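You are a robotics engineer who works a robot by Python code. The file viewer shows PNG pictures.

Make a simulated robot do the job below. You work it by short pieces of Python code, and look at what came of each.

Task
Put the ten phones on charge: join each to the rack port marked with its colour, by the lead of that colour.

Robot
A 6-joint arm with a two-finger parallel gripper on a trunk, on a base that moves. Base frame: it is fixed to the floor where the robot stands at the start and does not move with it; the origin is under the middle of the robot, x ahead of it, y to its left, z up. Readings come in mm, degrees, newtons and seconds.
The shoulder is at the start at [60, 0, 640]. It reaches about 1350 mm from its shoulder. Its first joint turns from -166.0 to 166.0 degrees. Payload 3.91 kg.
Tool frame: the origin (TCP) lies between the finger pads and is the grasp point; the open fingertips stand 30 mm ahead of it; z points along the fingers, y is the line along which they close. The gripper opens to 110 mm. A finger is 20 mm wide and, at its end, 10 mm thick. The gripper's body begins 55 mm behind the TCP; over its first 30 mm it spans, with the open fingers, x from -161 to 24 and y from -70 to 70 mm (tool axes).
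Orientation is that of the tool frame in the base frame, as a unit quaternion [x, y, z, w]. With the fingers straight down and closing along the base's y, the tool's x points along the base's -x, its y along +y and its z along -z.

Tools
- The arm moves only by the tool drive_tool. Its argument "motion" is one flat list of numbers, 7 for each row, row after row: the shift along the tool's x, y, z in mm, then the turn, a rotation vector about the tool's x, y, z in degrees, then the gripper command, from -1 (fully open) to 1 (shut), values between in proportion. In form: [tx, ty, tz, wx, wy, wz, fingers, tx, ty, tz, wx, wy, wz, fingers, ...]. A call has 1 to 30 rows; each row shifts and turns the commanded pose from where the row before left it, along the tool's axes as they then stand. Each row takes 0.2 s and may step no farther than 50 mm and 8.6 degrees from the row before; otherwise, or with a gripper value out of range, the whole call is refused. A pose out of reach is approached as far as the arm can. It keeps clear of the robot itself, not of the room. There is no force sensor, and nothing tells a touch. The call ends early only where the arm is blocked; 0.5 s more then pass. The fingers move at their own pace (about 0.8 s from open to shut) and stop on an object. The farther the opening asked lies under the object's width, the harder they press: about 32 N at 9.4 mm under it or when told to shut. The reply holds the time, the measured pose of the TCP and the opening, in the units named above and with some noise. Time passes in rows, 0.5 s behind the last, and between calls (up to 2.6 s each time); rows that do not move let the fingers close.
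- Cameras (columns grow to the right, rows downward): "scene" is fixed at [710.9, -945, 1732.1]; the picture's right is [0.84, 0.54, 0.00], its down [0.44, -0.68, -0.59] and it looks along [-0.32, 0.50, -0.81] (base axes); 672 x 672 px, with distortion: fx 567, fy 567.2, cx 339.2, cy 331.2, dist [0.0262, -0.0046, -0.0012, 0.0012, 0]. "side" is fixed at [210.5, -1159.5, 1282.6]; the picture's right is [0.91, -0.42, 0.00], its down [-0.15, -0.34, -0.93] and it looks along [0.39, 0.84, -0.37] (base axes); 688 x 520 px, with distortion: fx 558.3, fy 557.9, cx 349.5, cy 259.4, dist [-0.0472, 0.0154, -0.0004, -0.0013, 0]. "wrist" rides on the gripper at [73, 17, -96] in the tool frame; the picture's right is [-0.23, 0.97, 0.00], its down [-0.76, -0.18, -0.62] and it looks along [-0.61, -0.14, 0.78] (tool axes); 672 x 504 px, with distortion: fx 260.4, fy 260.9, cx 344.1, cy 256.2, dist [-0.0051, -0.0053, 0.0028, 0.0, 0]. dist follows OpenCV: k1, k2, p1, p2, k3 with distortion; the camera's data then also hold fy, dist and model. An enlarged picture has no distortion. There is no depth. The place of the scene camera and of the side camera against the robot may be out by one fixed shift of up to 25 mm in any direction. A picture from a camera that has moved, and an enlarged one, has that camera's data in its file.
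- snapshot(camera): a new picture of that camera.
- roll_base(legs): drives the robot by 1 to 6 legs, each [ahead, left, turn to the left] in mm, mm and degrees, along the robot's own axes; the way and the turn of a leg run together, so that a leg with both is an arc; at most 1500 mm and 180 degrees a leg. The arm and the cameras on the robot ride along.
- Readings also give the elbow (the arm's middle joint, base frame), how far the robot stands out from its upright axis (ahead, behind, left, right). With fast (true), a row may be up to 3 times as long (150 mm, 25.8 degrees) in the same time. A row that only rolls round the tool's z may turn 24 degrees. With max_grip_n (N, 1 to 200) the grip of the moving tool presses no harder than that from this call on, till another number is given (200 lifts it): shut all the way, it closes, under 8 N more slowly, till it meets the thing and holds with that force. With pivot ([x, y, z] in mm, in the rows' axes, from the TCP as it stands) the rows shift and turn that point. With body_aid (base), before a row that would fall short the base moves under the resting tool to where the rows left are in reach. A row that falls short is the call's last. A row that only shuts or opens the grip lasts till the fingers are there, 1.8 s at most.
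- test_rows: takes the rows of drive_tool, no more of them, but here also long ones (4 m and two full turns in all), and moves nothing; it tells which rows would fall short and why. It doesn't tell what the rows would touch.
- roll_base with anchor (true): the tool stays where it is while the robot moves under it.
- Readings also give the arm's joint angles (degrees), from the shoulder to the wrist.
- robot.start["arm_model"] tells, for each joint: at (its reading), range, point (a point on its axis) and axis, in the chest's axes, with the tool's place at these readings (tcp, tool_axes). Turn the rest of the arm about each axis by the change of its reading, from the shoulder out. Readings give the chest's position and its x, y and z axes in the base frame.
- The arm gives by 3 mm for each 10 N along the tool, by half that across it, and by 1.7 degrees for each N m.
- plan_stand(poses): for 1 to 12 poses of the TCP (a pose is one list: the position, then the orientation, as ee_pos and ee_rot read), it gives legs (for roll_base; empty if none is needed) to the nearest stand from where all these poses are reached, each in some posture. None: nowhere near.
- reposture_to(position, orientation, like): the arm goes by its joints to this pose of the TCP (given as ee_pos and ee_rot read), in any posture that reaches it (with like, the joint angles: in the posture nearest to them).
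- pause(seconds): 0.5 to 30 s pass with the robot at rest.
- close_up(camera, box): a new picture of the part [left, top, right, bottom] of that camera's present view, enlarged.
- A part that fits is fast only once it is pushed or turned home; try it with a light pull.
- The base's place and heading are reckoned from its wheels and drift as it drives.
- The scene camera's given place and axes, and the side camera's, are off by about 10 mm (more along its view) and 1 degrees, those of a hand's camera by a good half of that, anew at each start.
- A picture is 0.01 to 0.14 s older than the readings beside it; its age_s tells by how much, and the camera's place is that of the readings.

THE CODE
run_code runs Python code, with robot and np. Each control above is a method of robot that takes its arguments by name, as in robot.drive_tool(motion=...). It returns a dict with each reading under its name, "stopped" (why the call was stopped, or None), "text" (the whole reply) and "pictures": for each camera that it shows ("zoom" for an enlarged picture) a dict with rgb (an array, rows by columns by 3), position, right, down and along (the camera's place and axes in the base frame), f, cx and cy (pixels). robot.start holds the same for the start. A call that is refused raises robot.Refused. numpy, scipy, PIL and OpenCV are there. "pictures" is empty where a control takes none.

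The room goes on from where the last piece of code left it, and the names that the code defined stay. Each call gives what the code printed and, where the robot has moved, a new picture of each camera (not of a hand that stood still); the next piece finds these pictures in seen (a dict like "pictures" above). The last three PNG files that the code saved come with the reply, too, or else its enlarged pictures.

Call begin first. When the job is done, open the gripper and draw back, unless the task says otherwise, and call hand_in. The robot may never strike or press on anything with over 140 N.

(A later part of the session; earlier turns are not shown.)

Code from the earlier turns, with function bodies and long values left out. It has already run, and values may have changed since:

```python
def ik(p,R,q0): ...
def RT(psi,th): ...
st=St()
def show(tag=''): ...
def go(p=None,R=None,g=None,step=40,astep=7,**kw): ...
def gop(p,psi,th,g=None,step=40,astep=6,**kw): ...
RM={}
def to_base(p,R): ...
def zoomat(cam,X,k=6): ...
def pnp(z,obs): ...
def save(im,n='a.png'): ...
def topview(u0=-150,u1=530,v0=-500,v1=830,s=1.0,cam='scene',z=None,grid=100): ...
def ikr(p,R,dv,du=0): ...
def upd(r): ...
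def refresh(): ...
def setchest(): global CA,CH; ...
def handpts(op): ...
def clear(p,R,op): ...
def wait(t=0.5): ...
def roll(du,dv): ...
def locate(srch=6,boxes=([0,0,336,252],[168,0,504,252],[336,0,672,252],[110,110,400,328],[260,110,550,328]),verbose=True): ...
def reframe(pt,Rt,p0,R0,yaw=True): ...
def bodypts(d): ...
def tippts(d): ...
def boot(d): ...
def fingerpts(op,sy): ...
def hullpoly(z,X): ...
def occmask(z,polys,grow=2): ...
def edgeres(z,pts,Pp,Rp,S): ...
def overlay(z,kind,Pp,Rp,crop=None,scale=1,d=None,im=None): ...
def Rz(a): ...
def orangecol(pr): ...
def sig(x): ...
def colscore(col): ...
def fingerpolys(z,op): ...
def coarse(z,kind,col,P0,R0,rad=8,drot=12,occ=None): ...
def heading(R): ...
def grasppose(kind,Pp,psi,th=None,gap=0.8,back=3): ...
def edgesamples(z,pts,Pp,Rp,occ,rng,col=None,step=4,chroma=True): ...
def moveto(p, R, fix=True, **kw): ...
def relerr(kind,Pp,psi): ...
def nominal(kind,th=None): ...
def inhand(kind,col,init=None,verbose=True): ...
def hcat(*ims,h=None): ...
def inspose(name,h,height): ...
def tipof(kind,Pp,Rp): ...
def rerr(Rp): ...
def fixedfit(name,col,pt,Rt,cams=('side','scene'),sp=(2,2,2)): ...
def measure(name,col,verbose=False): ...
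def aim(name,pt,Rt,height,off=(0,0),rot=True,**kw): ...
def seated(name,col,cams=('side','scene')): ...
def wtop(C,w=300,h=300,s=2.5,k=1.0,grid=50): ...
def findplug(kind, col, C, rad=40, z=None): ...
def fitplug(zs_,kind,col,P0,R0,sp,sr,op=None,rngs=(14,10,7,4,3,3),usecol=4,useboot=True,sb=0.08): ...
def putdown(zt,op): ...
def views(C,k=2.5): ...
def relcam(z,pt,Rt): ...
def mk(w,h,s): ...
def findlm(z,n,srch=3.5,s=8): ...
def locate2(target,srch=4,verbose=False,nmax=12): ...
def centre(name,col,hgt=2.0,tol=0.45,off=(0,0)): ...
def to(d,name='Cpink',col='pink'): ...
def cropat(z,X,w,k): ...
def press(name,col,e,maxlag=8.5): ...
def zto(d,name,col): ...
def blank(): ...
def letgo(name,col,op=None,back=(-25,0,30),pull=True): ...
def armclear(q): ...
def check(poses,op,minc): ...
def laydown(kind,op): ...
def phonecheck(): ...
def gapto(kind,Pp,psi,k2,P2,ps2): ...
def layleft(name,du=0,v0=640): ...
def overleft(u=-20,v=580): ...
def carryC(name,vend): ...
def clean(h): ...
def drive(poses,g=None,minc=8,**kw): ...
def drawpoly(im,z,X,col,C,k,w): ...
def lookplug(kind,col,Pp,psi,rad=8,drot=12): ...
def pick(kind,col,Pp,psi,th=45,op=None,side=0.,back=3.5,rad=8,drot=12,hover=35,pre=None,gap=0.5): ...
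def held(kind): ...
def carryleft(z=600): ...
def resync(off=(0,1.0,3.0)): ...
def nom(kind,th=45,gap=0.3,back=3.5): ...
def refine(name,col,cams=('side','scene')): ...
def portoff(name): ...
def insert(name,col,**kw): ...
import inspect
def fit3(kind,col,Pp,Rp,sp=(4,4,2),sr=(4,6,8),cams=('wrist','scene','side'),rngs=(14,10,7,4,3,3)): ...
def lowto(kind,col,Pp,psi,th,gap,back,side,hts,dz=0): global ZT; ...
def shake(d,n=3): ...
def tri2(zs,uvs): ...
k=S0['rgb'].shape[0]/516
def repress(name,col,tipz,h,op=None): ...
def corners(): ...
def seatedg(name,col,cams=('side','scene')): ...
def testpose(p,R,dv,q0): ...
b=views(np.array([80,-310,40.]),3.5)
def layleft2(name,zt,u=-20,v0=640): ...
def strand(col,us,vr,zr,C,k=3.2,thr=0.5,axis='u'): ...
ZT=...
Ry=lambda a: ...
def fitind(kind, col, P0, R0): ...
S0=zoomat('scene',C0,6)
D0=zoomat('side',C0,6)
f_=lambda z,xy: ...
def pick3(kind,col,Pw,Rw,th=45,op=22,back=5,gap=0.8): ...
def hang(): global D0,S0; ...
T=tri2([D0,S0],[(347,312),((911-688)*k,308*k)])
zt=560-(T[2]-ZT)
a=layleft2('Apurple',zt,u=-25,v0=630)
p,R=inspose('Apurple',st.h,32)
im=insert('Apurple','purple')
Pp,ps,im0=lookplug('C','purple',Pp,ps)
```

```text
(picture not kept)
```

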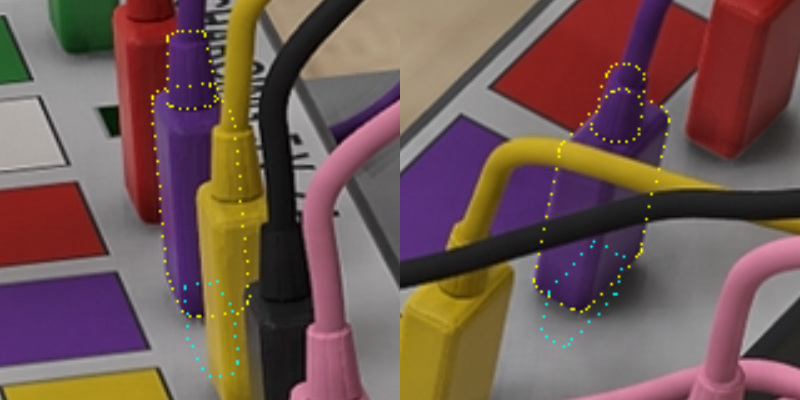

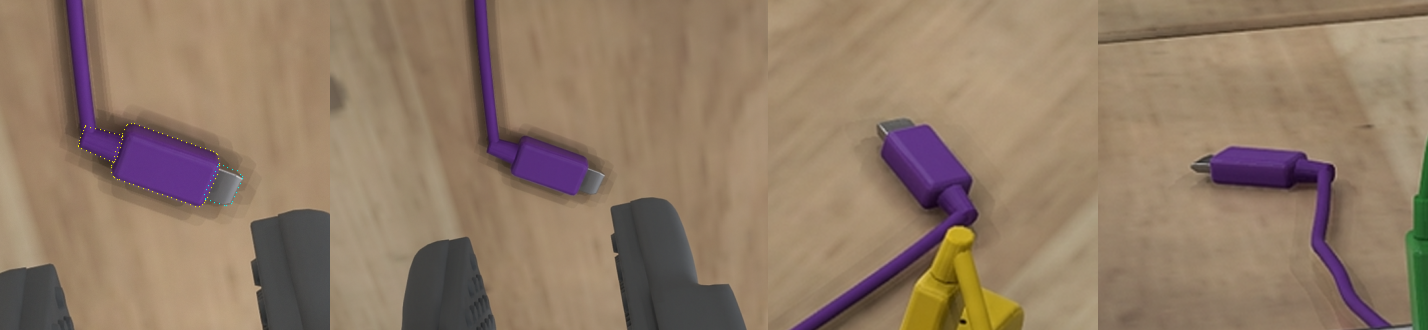

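```python
blank();resync()
for th in (45,38,32,28):
    q=st.q.copy()
    for f in np.linspace(0,1,8)[1:]:
        p,R=grasppose('C',Pp,90+(ps-90)*f,th*f,0.5,5)
        q,ok=ik(*to_base(p+[0,0,100*(1-f)],R),q)
    print(th,q.round(0),ok,armclear(q))
```

```text
45 [ -44.   29.    0.   78.   45.   83. -107.] True (np.float64(-9.47569906064426), 'front')
38 [ -45.   28.    0.   77.   38.   81. -104.] True (np.float64(12.048851416276534), 'front')
32 [ -47.   28.    0.   76.   33.   80. -101.] True (np.float64(31.836670600655907), 'front')
28 [-47.  28.   0.  76.  29.  79. -99.] True (np.float64(45.278904069611386), 'front')
at 1324 s; pictures: scene, wrist, side, a.png
```

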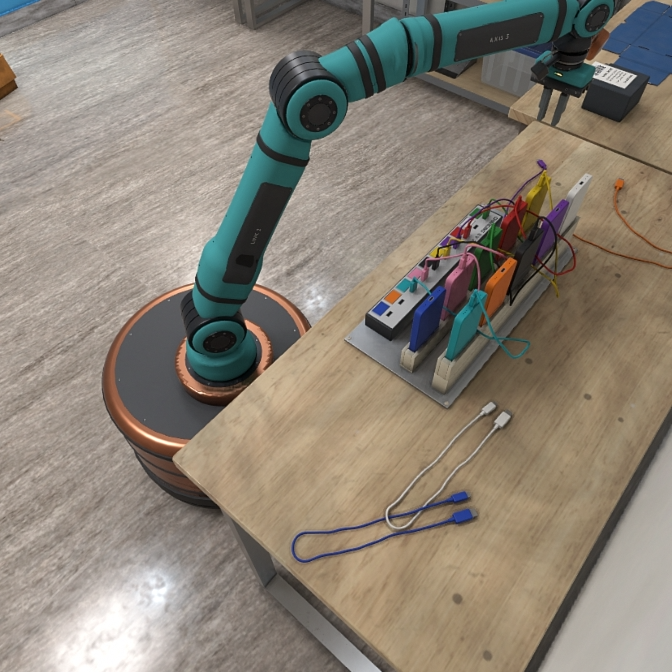

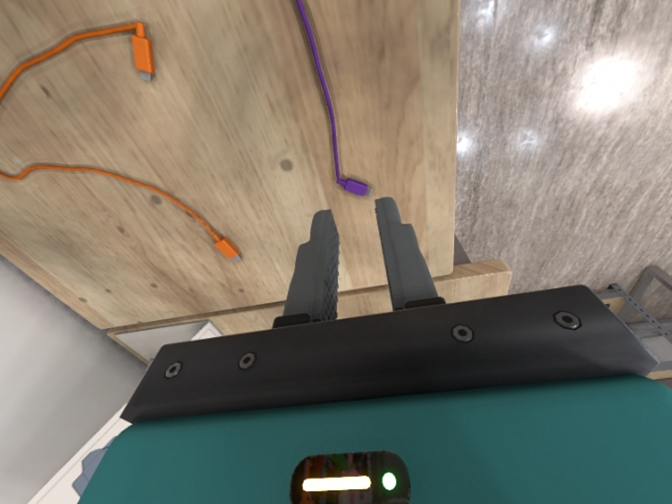

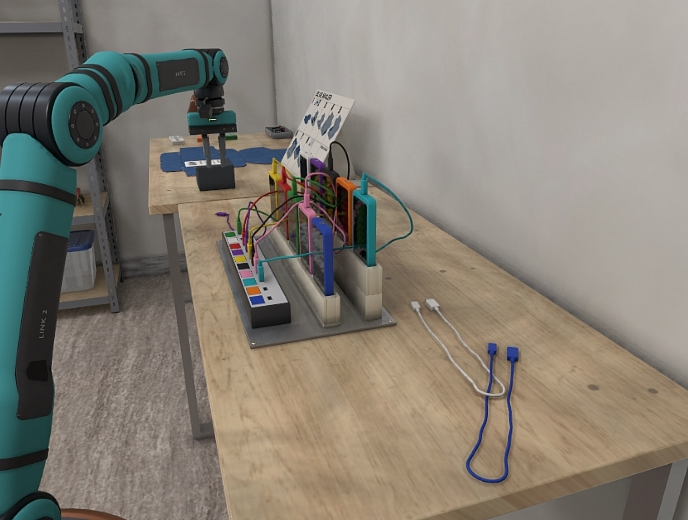

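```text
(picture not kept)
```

```python
blank()
gop([0,620,110],ps,15,step=25)
im=pick('C','purple',Pp,ps,th=40,back=5.5);corners()
gop([st.cp[0],st.cp[1]-30,100],st.psi,30,step=15)
gop([-20,490,270],150,0,step=20,astep=5)
gop([-20,330,380],180,-50,step=20,astep=5);wait();held('C')
a=views(np.array([20,300,120.]),3)
gop([-20,240,500],180,-50,step=15);wait();held('C')
save(im,'c.png');save(np.vstack([a,views(np.array([20,260,120.]),3)]),'b.png');show()
```

```text
look C purple [-13.52 634.77 -38.15] psi 146.6 score 0.39 99 0.18 bias -0.02
look C purple [-13.24 632.92 -38.22] psi 146.7 score 0.27 96 0.12 bias -0.06
look C purple [-13.58 635.45 -38.11] psi 146.7 score 0.00 82 0.17 bias 0.04
  to go [ 2.16  0.33 -1.77] give 1.8
  opening 11.3
  in hand [-0.15 -0.04 -0.08] [-0.09 -0.07 -0.69]
finger corners in plug frame [[9.8, -0.0, 9.6], [-5.6, -0.0, -3.2]]
 p [-20.69 238.7  494.96] ang [179.82 -49.85   0.24] op 11.3 q [ -49.    -7.5    0.    70.9  -39.3   84.1 -132.5] err [-0.69 -1.3  -5.04] stopped None
at 1346 s; pictures: scene, wrist, side, a.png, c.png, b.png
```

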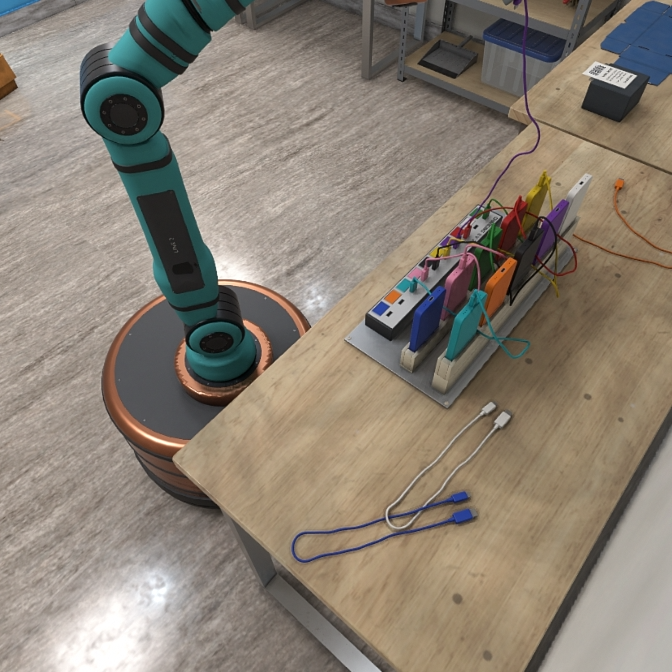

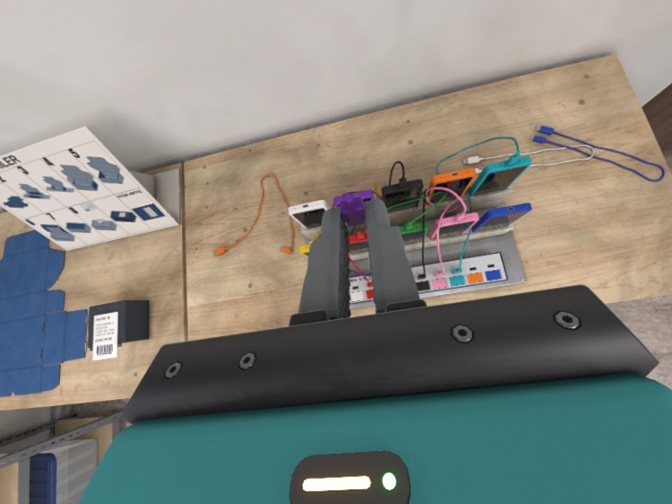

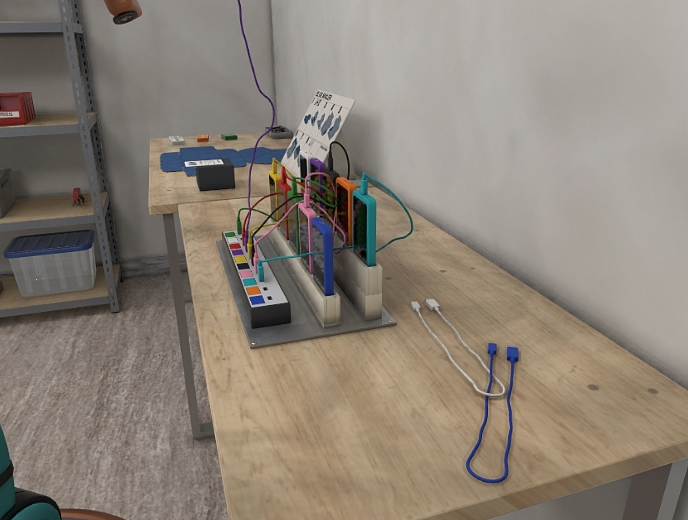

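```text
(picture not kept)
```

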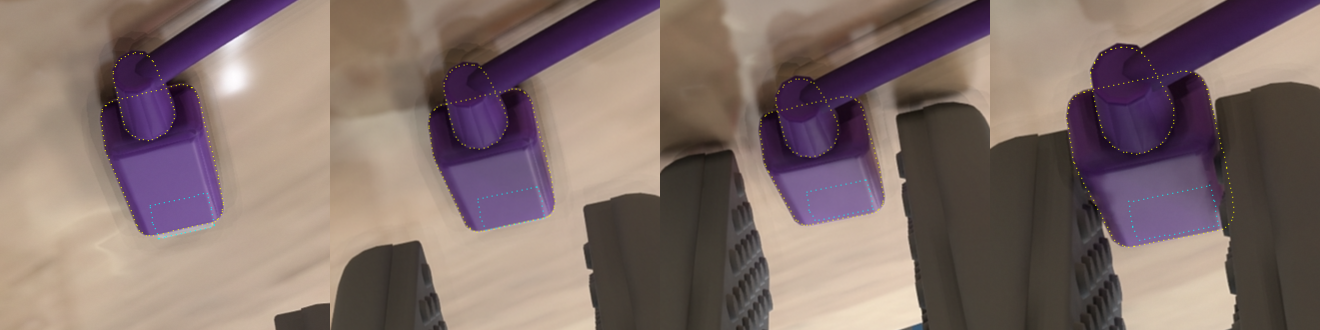

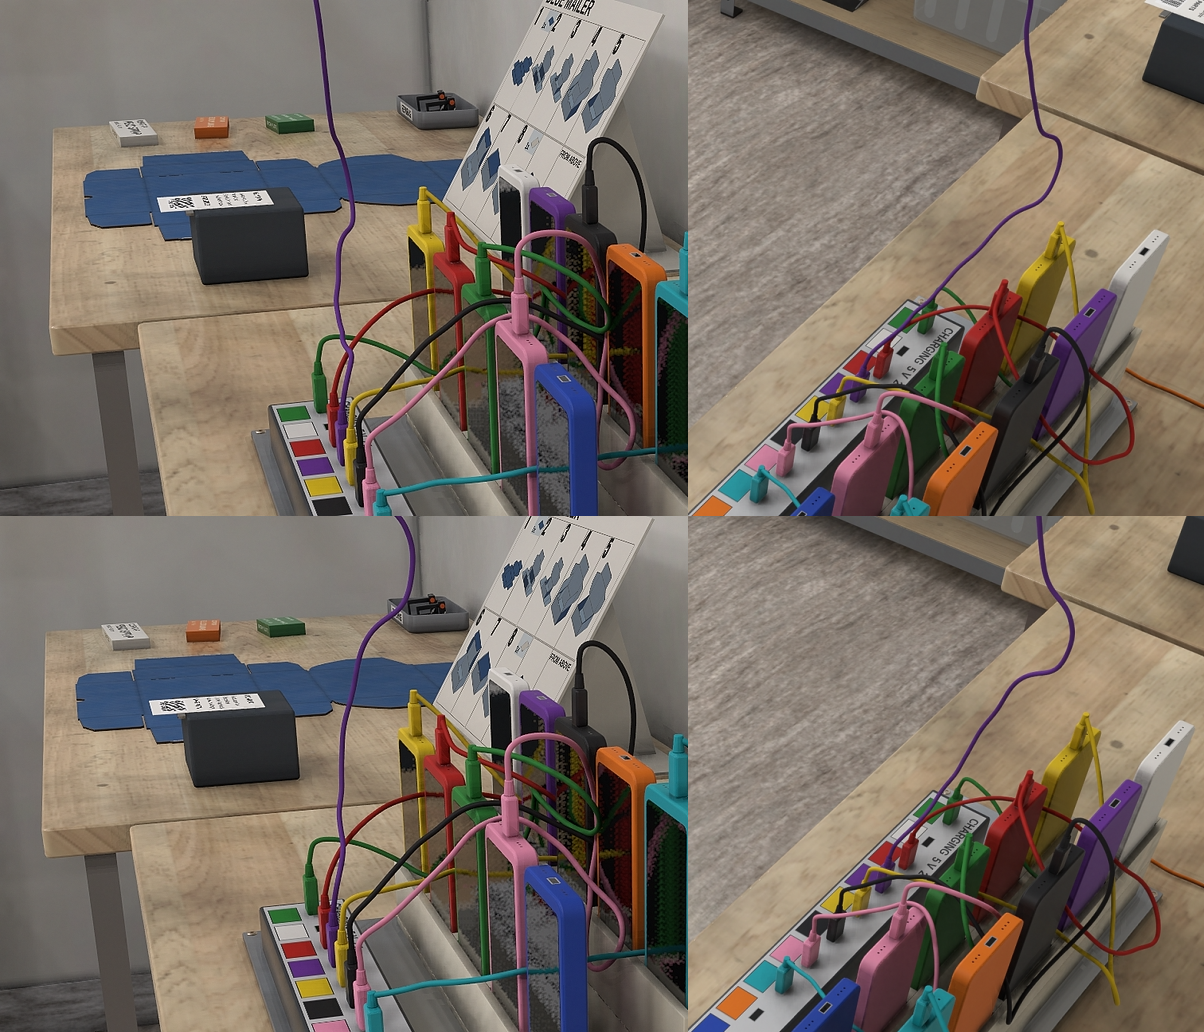

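```python
blank()
def swing(name,angs,vs,L=495,th=None):
    A0=RM['A'+name]+[0,0,37];th=st.th-90 if th is None else th
    for a,v in zip(angs,vs):
        r=np.sqrt(L*L-(v-A0[1])**2);B=np.array([r*np.sin(np.radians(a)),v,37+r*np.cos(np.radians(a))])
        R=RT(st.psi,th);gop(B-R@(st.h[0]+st.h[1]@np.array([-20,0,0])),st.psi,th,step=12)
    wait();held('C')
swing('purple',[5,20,32],[225,215,205])
strand('purple',[40,55,70,86,100,120,140,156,175],(150,330),(60,330),(90,230,180))
swing('purple',[42,48],[200,198])
strand('purple',[40,55,70,86,100,120,140,175],(150,330),(60,330),(90,230,180))
save(views(np.array([110,230,140.]),3.5),'b.png');show()
```

```text
u 40 (v,z,area) [(222, 76, 23)]
u 55 (v,z,area) [(222, 85, 37)]
u 70 (v,z,area) []
u 86 (v,z,area) []
u 100 (v,z,area) [(205, 131, 11)]
u 120 (v,z,area) [(257, 124, 36), (205, 151, 236), (167, 173, 4), (156, 181, 58)]
u 140 (v,z,area) [(304, 123, 122), (211, 169, 104)]
u 156 (v,z,area) [(251, 60, 17), (248, 73, 59), (240, 73, 17), (249, 82, 25), (245, 106, 216), (244, 127, 367), (269, 154, 1290), (223, 157, 215), (196, 185, 29)]
u 175 (v,z,area) [(212, 196, 139), (167, 224, 235)]
u 40 (v,z,area) [(220, 70, 16)]
u 55 (v,z,area) [(220, 74, 13)]
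u 70 (v,z,area) []
u 86 (v,z,area) []
u 100 (v,z,area) [(253, 67, 10)]
u 120 (v,z,area) []
u 140 (v,z,area) [(185, 140, 76)]
u 175 (v,z,area) [(239, 106, 7), (168, 153, 25)]
 p [341.82 196.6  358.45] ang [179.8  -49.82   0.23] op 11.2 q [ -21.3   11.8    0.    64.6  -24.4   59.5 -148.6] err [ 0.86 -1.44 -6.36] stopped None
at 1357 s; pictures: scene, wrist, side, a.png, b.png
```

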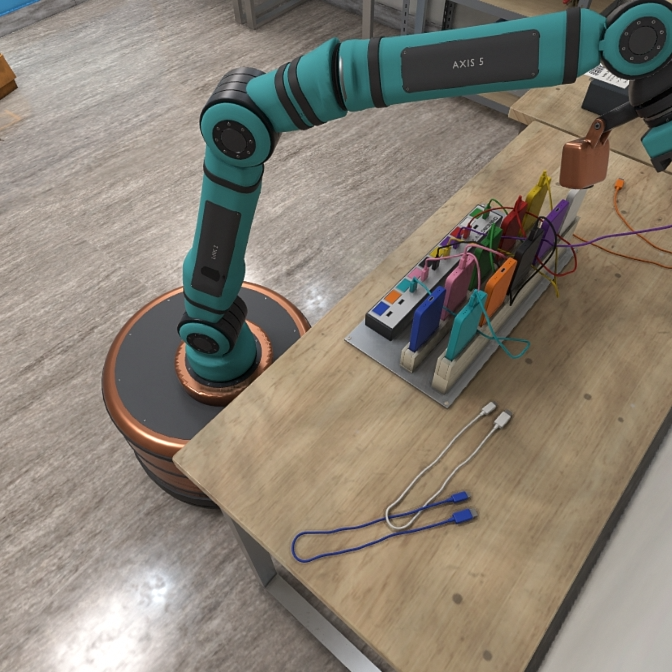

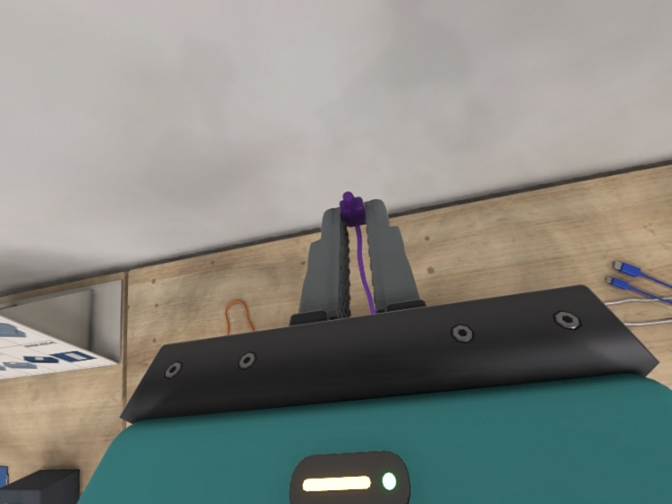

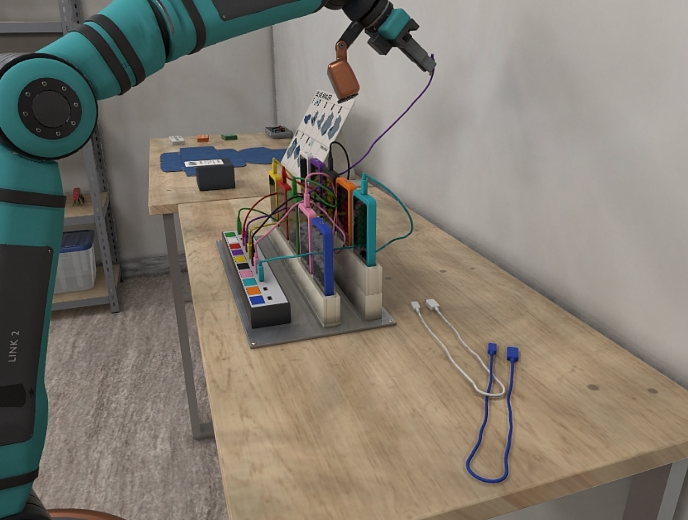

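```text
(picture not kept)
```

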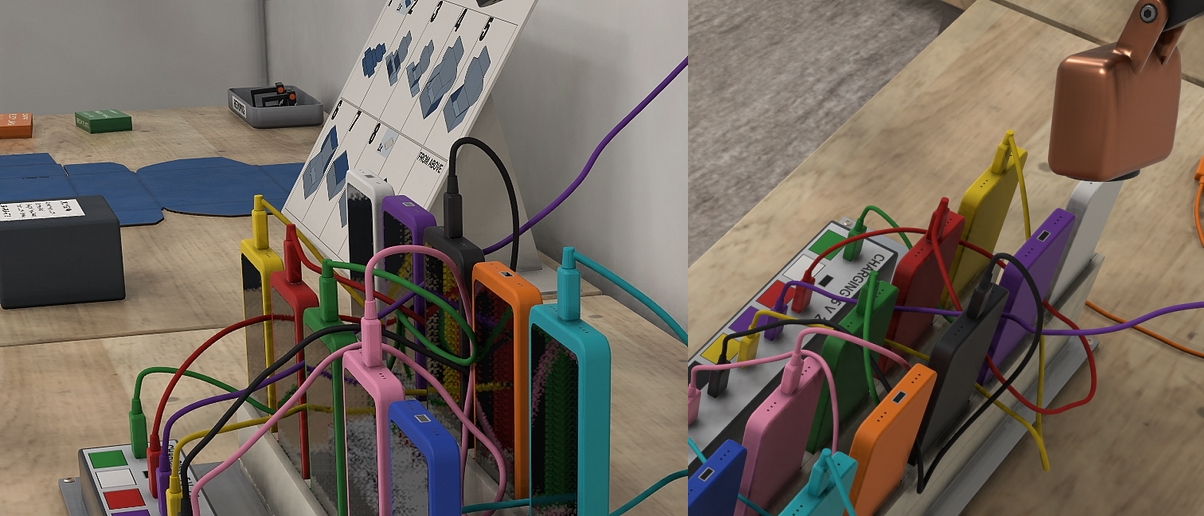

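```python
blank()
gop([300,250,290],180,-50,step=12)
gop([210,263,262],180,-50,step=10);wait()
a=views(np.array([170,250,150.]),3.5)
p,R=inspose('Cpurple',st.h,27);go(p+[18,0,12],R,step=8);go(p,R,step=5);wait();held('C')
pt,Rt,im=refine('Cpurple','purple');corners()
save(np.vstack([im[:,:1204],a,views(RM['Cpurple']+[10,0,10.],4.5)]),'b.png');show()
```

```text
refine x [-1.21 -0.01  0.62  0.01 -2.33 -0.03  0.02 -0.04 -0.08] [29, 39, 55] 0.32
finger corners in plug frame [[11.3, -0.0, 8.6], [-4.5, -0.0, -3.6]]
 p [129.66 260.85 219.5 ] ang [179.73 -49.86   0.12] op 11.2 q [ -37.5   -4.1    0.    97.9  -41.3   53.5 -120.9] err [-0.32 -2.19 -4.97] stopped None
at 1367 s; pictures: scene, wrist, side, a.png, b.png
```

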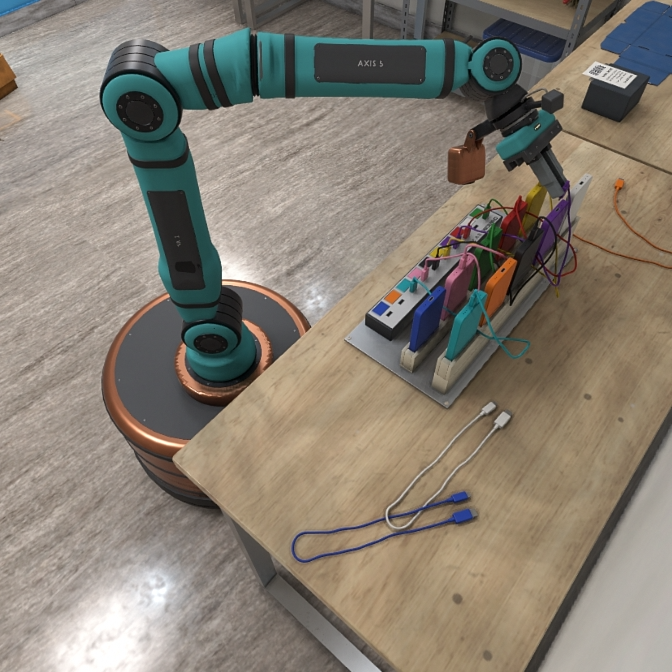

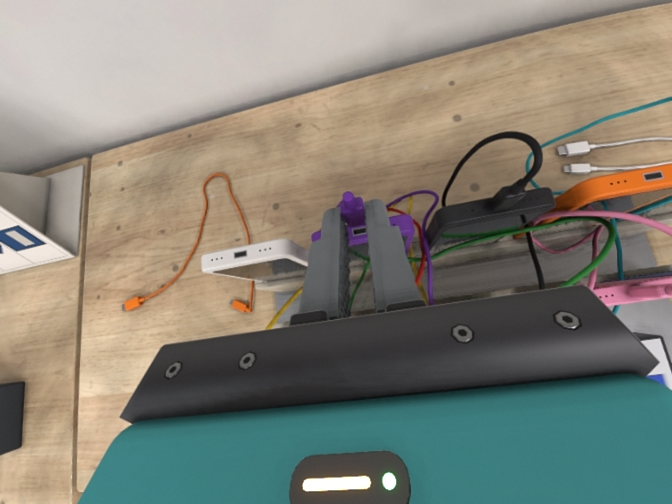

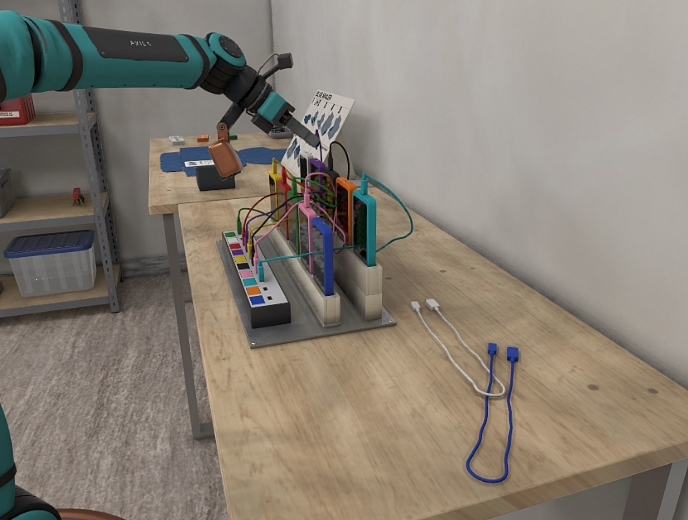

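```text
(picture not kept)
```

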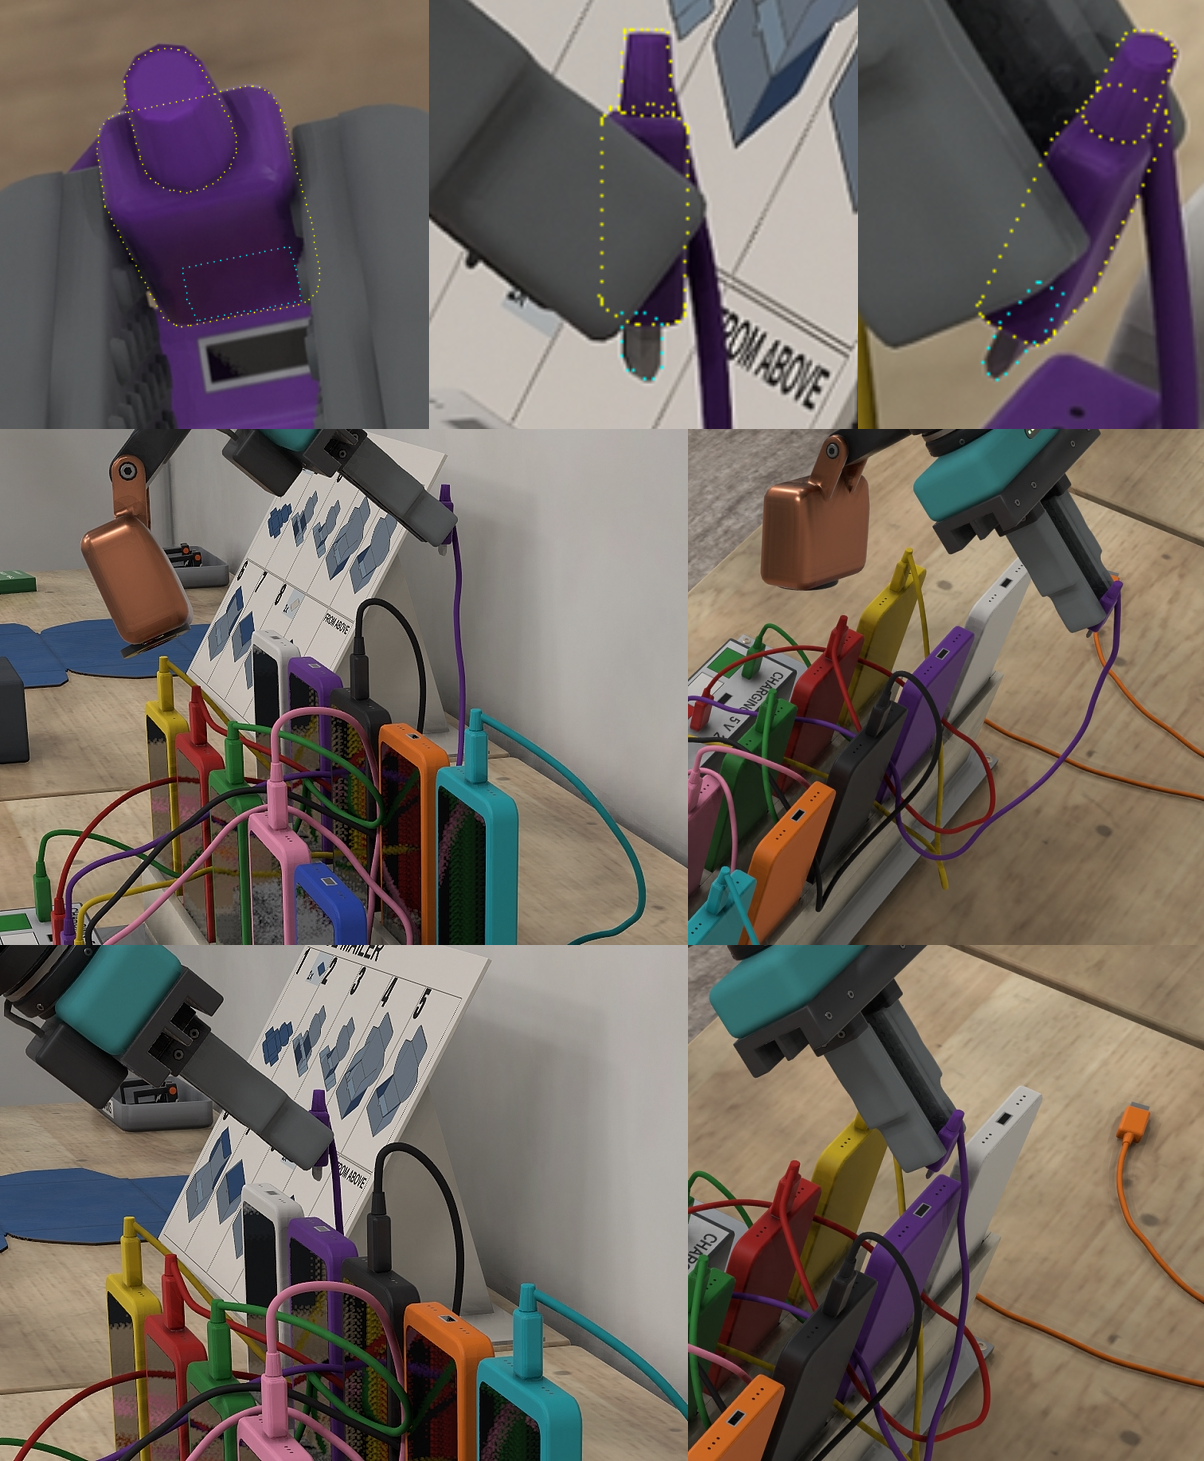

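```python
blank()
im=insert('Cpurple','purple')
save(im,'c.png')
gop([40,240,290],180,-45,step=20)
gop([-20,0,300],150,-15,step=30,astep=7)
gop([120,-200,260],70,5,step=30,astep=7)
gop([270,-200,150],45,0,step=25,astep=7);wait();resync()
save(wtop([270,-200],420,260,2.6,k=1.0),'top.png');save(views(np.array([245,-280,ZT+3]),6),'b.png');show()
```

```text
port offset [[0.02, 0.06], [0.07, -0.17], [0.1, -0.24]]
  wrist: tip [-2.19 -1.61 22.75] rot [-0.09  2.53 -0.11]
  wrist: tip [-0.2   1.05  8.09] rot [ 0.15 -0.12  0.29]
  wrist: tip [ 0.46 -0.67  3.57] rot [ 0.13 -0.13  0.3 ]
  marks ['Dwhite-1', 'Cwhite', 'Dwhite1', 'Dpink1'] e [0.44 0.99 0.35 0.09] dp [-0.61  0.42  0.47] dr [-0.01 -0.    0.08]
  wrist: tip [-0.2  -0.83  2.11] rot [ 0.14 -0.2   0.28]
  marks ['Dwhite-1', 'Cwhite', 'Dwhite1', 'Dpink1'] e [0.44 1.05 0.37 0.09] dp [-0.67  0.42  0.44] dr [-0.01 -0.    0.08]
  wrist: tip [-0.02 -0.29  1.58] rot [ 0.15 -0.2   0.28]
cmd -5.0  marks ['Dwhite-1', 'Cwhite', 'Dwhite1', 'Dpink1'] e [0.53 1.04 0.3  0.04] dp [ 0.96 -0.25  0.57] dr [-0.02 -0.    0.03]
  wrist: tip [-0.09 -0.08 -2.12] rot [ 0.19 -0.55  0.29]
cmd -9.5  marks ['Dwhite-1', 'Cwhite', 'Dwhite1'] e [0.47 1.13 0.41] dp [0.9  0.24 0.89] dr [ 0.   -0.    0.01]
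  wrist: tip [-0.12 -0.14 -5.99] rot [ 0.22 -0.84  0.26]
cmd -11.5  marks ['Dwhite-1', 'Cwhite', 'Dwhite1'] e [0.6  1.15 0.36] dp [-1.24  0.35 -0.51] dr [-0.01  0.    0.02]
  wrist: tip [-0.6  -0.13 -6.7 ] rot [ 0.21 -0.93  0.24]
cmd -13.5  marks ['Dwhite-1', 'Cwhite', 'Dwhite1'] e [0.52 1.1  0.34] dp [-0.01  0.76 -1.23] dr [-0.    0.    0.01]
  wrist: tip [-0.53 -0.06 -6.88] rot [ 0.21 -1.06  0.33]
cmd -5.2  marks ['Dwhite-1', 'Cwhite', 'Dwhite1'] e [0.41 1.08 0.43] dp [0.34 1.06 0.81] dr [ 0.01 -0.    0.  ]
  wrist: tip [-0.2   0.44 -5.69] rot [0.05 0.01 0.27]
   plug rose 1.2, phone about 1.2
seated? Cpurple tip [-0.19  0.53 -6.91] rot [ 0.96 -0.1  -0.07] 163 0.27
 p [ 270.55 -201.49  144.71] ang [45.01 -0.06  0.14] op 19.3 q [ 12.7  10.3   0.   81.5   0.2  88.  -51.6] err [ 0. -1. -3.] stopped None
at 1395 s; pictures: scene, wrist, side, c.png, top.png, b.png
```

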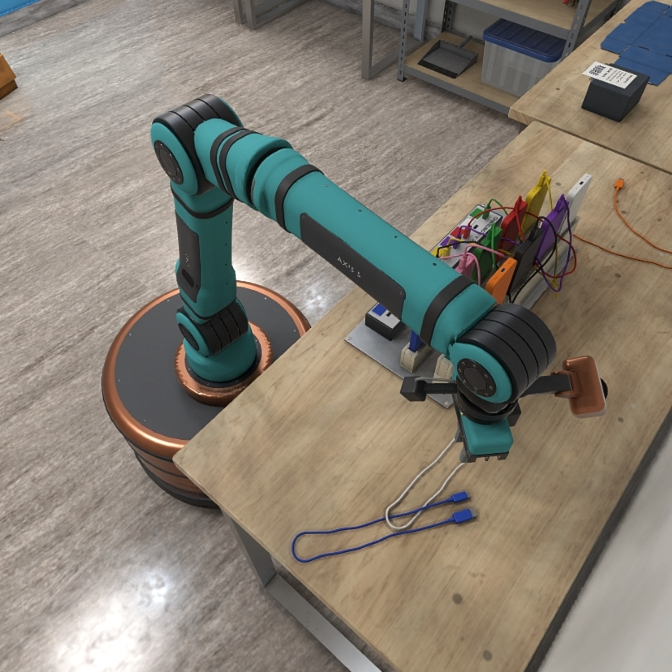

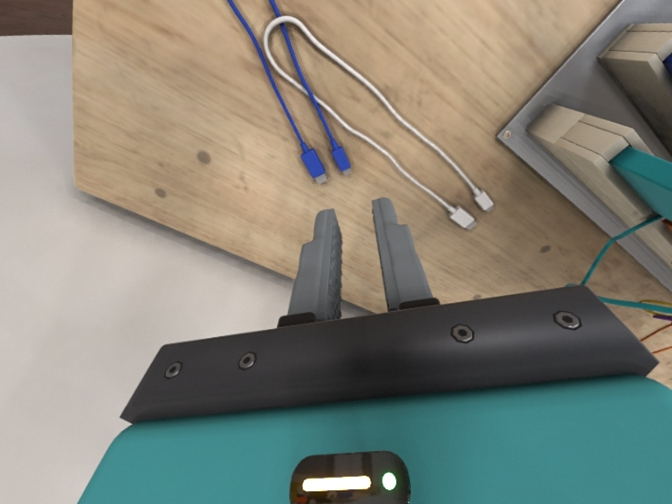

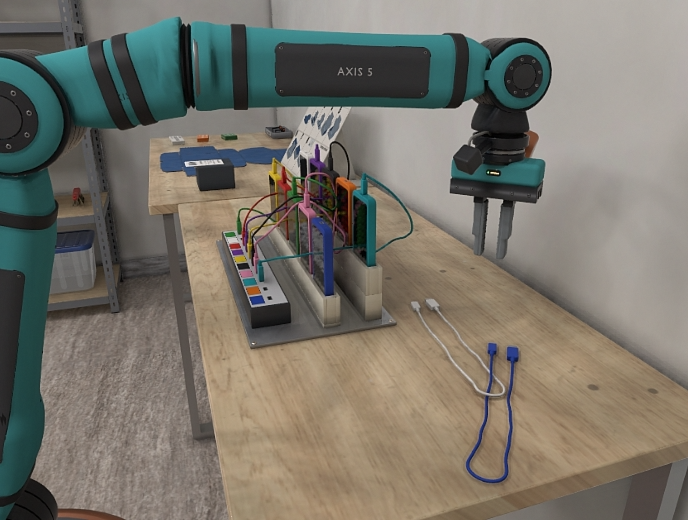

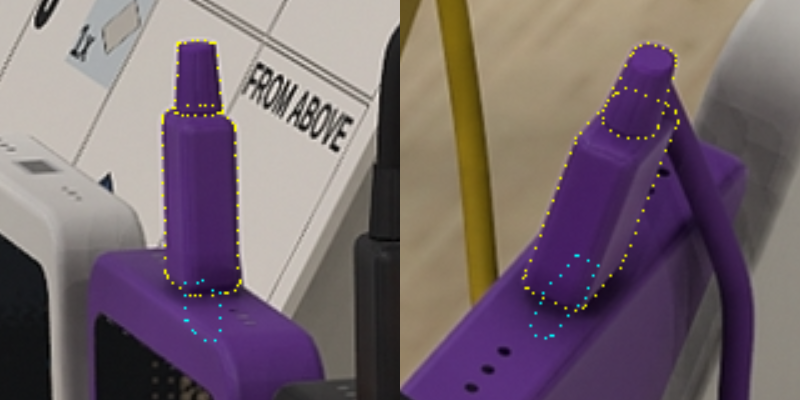

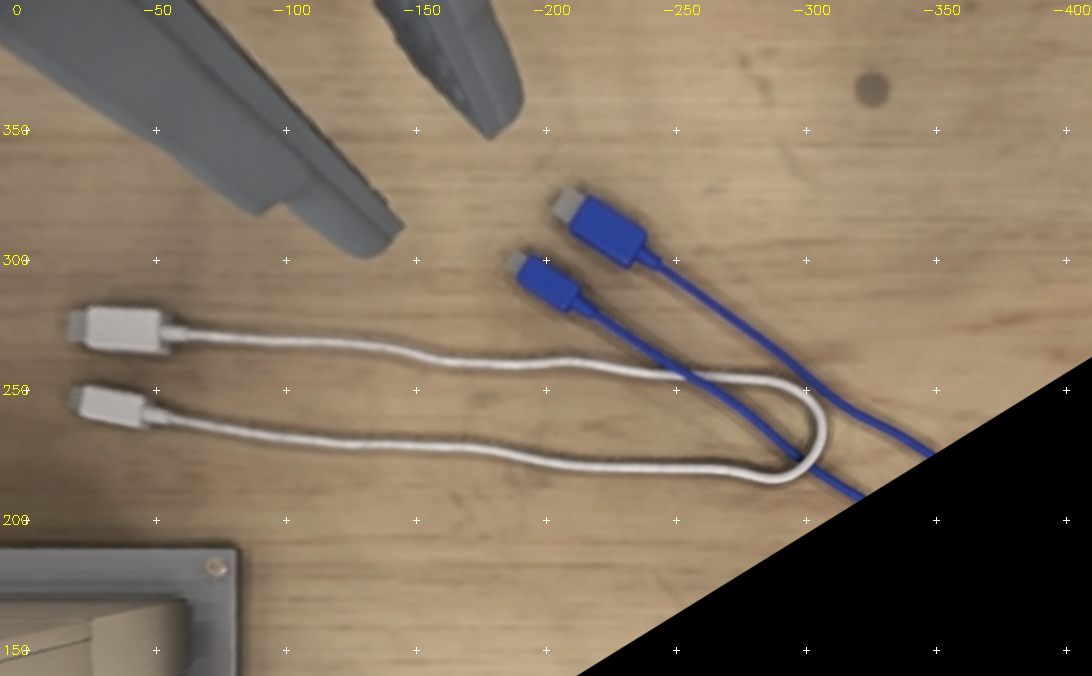

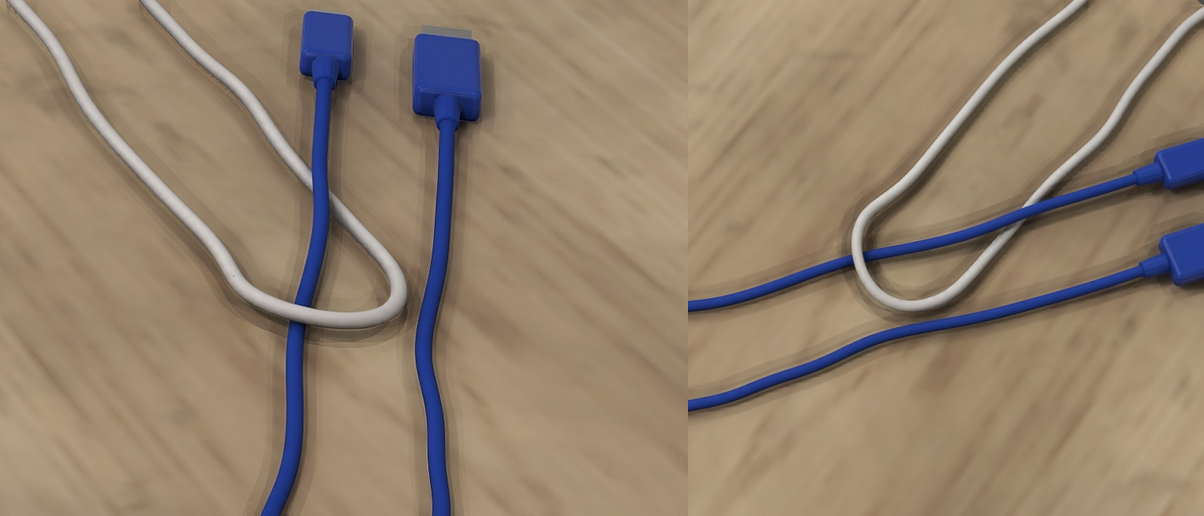

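```python
blank()
Pp,ps=findplug('A','white',[273,-37],15)
Pp,ps,im0=lookplug('A','white',Pp,ps)
p,R=grasppose('A',Pp,ps,45,0.5,5);H=handpts(24)@R.T+p
m=H[:,2]>60;print('hand upper part',H[m].min(0),H[m].max(0));m=(H[:,1]>-60)&(H[:,2]>60);print('box',H[m].min(0),H[m].max(0))
gop([330,-300,200],45,10);wait()
strand('teal',[175,190,205,220,230,240,250,260,270],(-80,120),(0,230),(200,10,120),k=3.5)
save(hcat(im0,views(np.array([200,10,120.]),4)),'b.png')
```

```text
find A white [273.5 -38.  -37.7] 88 0.62
look A white [273.07 -39.04 -37.78] psi 86.5 score 0.58 119 0.11 bias -0.02
hand upper part [ 198.68 -245.38   60.54] [338.41   1.16 174.39]
box [233.85 -59.77 114.99] [313.34   1.16 158.12]
u 175 (v,z,area) [(53, 50, 17), (0, 97, 287), (-69, 96, 72), (11, 124, 251), (-47, 179, 270)]
u 190 (v,z,area) [(43, 46, 528), (-75, 105, 26), (-67, 164, 71), (-53, 166, 10), (-27, 169, 18)]
u 205 (v,z,area) [(76, 17, 183), (63, 8, 35), (36, 47, 31), (-43, 151, 15), (-32, 153, 21)]
u 220 (v,z,area) [(101, 1, 13), (72, 33, 39), (16, 68, 20), (-29, 135, 19), (-21, 137, 20)]
u 230 (v,z,area) [(74, 37, 36), (7, 73, 15), (-23, 120, 18), (-6, 128, 18)]
u 240 (v,z,area) [(69, 46, 25), (0, 81, 27), (-12, 98, 33), (8, 118, 19)]
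u 250 (v,z,area) [(9, 92, 132), (20, 105, 31)]
u 260 (v,z,area) []
u 270 (v,z,area) []
at 1397 s; pictures: scene, wrist, side, a.png, b.png
```

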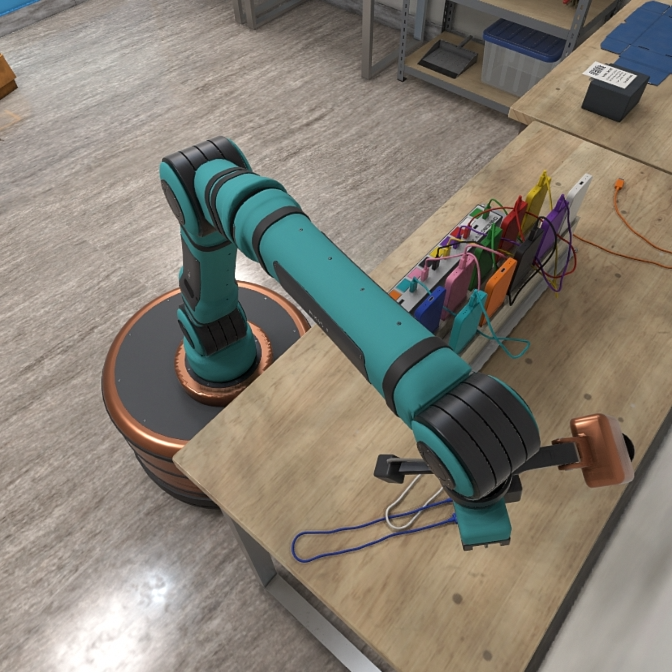

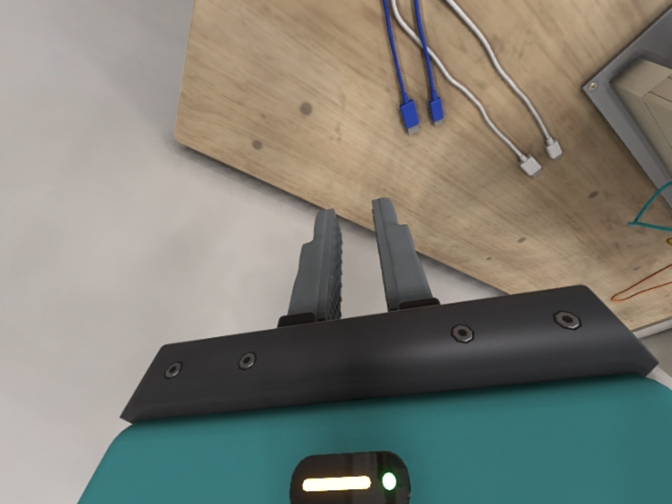

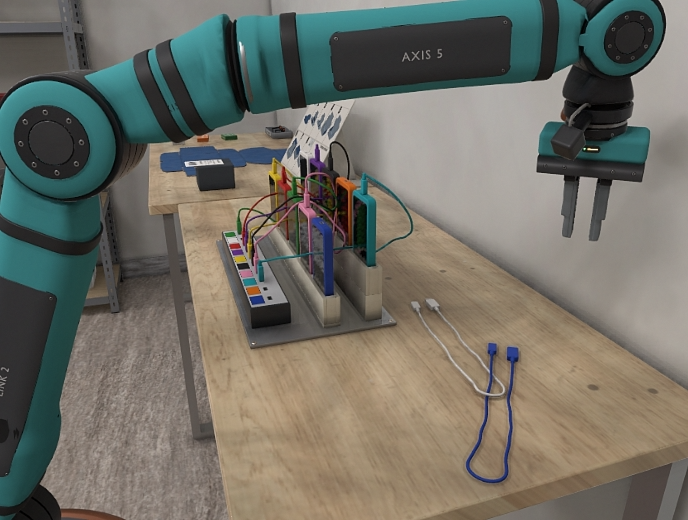

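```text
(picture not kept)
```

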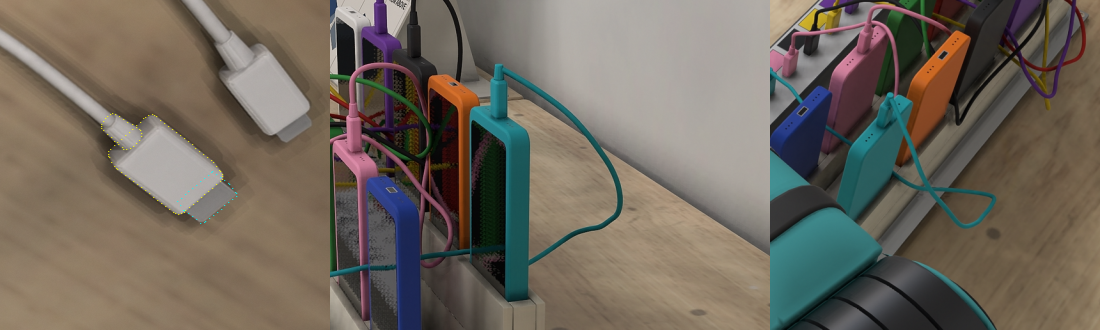

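```python
blank()
gop([285,-110,90],ps,35,step=25)
im=pick('A','white',Pp,ps,th=45,op=23,back=5);corners()
gop([290,-110,40],85,45,step=12)
gop([310,-190,120],70,45,step=12);wait();held('A')
a=views(np.array([260,-240,0.]),4)
gop([300,-240,250],50,50,step=10);wait();held('A')
b=views(np.array([260,-240,0.]),4)
save(im,'c.png');save(np.vstack([a,b]),'b.png');show()
```

```text
look A white [274.09 -31.51 -37.31] psi 86.2 score 0.41 112 0.84 bias 0.22
Traceback (most recent call last):
  File "code171", line 3, in <module>
    im=pick('A','white',Pp,ps,th=45,op=23,back=5);corners()
  File "code85", line 10, in pick
    if st.info['med']>0.8 or st.info['n']<40: save(np.hstack(ims));raise RuntimeError('poor fit')
                                                                   ^^^^^^^^^^^^^^^^^^^^^^^^^^^^^^
RuntimeError: poor fit
at 1401 s; pictures: scene, wrist, side, a.png
```

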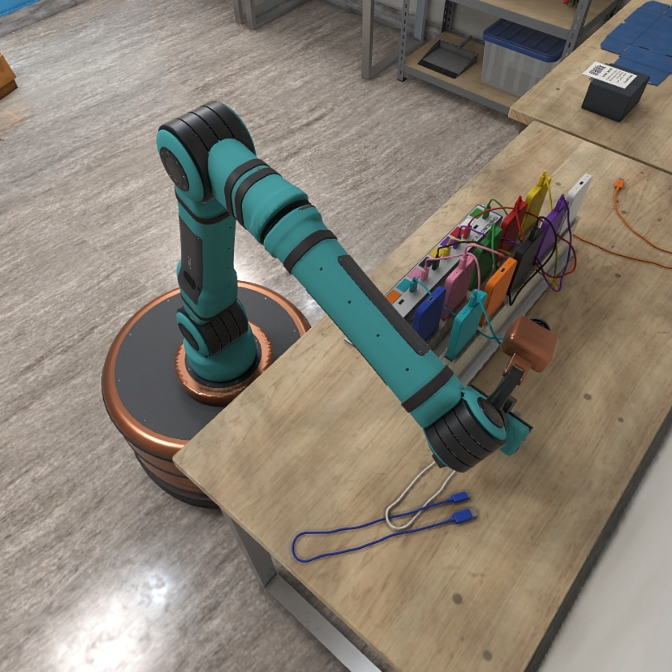

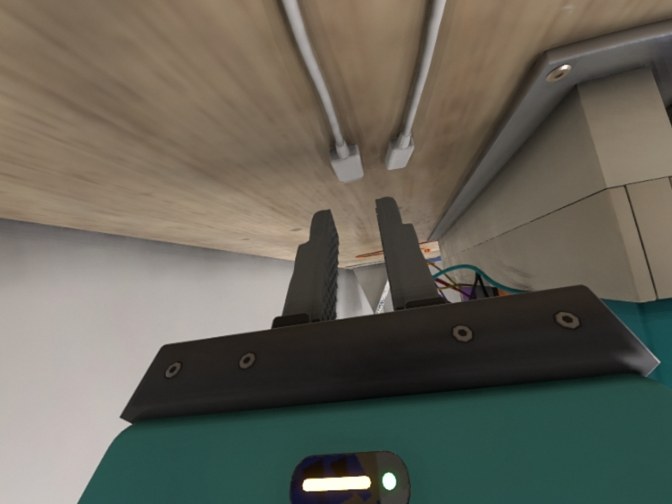

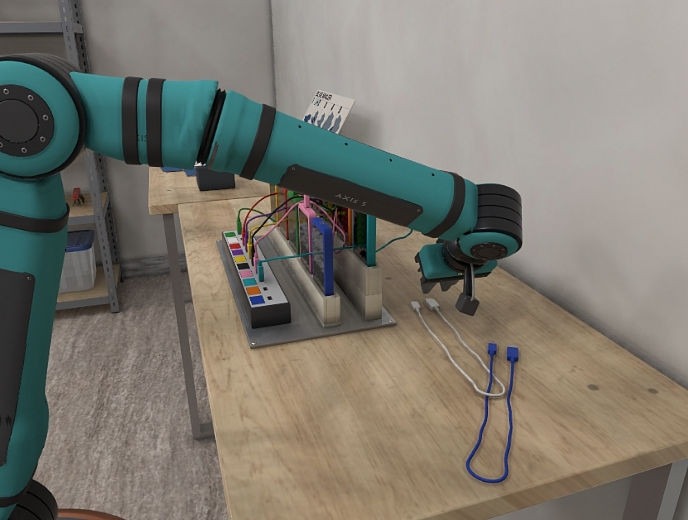

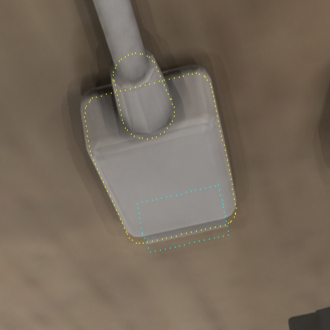

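```python
blank()
ims=[]
for v in(-40,-37,-34):
    P1,p1,im=lookplug('A','white',[274,v],86.5,0);ims.append(im)
save(np.hstack(ims),'b.png')
```

```text
look A white [274.05 -32.17 -37.68] psi 86.3 score 0.00 115 0.23 bias 0.15
look A white [274.08 -31.6  -37.26] psi 86.2 score 0.00 114 0.85 bias 0.21
look A white [274.05 -31.61 -37.26] psi 86.3 score 0.00 113 0.79 bias 0.20
at 1401 s; pictures: a.png, b.png
```

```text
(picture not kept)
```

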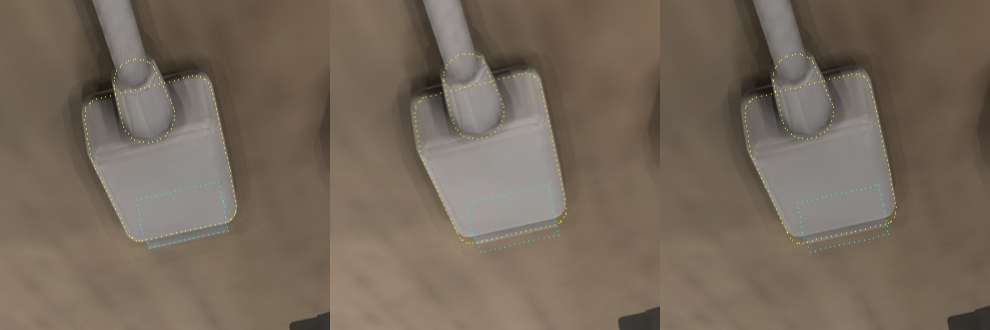

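```python
blank()
src=inspect.getsource(pick).replace("st.info['med']>0.8","st.info['med']>st.medmax").replace('def pick(','def pickw(');exec(src);st.medmax=1.3
im=pickw('A','white',[274,-33],86.3,th=45,op=23,back=7,gap=1.5,rad=0);corners()
save(im,'b.png');show()
```

```text
look A white [271.28 -32.91 -37.23] psi 86.3 score 0.00 119 1.05 bias 0.19
look A white [271.98 -34.3  -37.55] psi 86.4 score 0.36 114 0.29 bias 0.01
look A white [271.65 -31.92 -37.35] psi 86.4 score 0.00 97 0.42 bias 0.14
  to go [ 3.22  0.76 -0.43] give 0.5
  opening 15.0
  in hand [-3.8   0.31  2.56] [-0.43  2.58 -0.64]
finger corners in plug frame [[10.3, -0.0, 9.2], [-3.2, -0.0, -5.5]]
 p [272.41 -55.32   1.01] ang [86.61 45.14  0.16] op 15.0 q [  12.8   12.4    0.   100.6   46.8   76.1 -108.9] err [ 0.83  0.77 -1.71] stopped None
at 1408 s; pictures: scene, wrist, side, a.png, b.png
```

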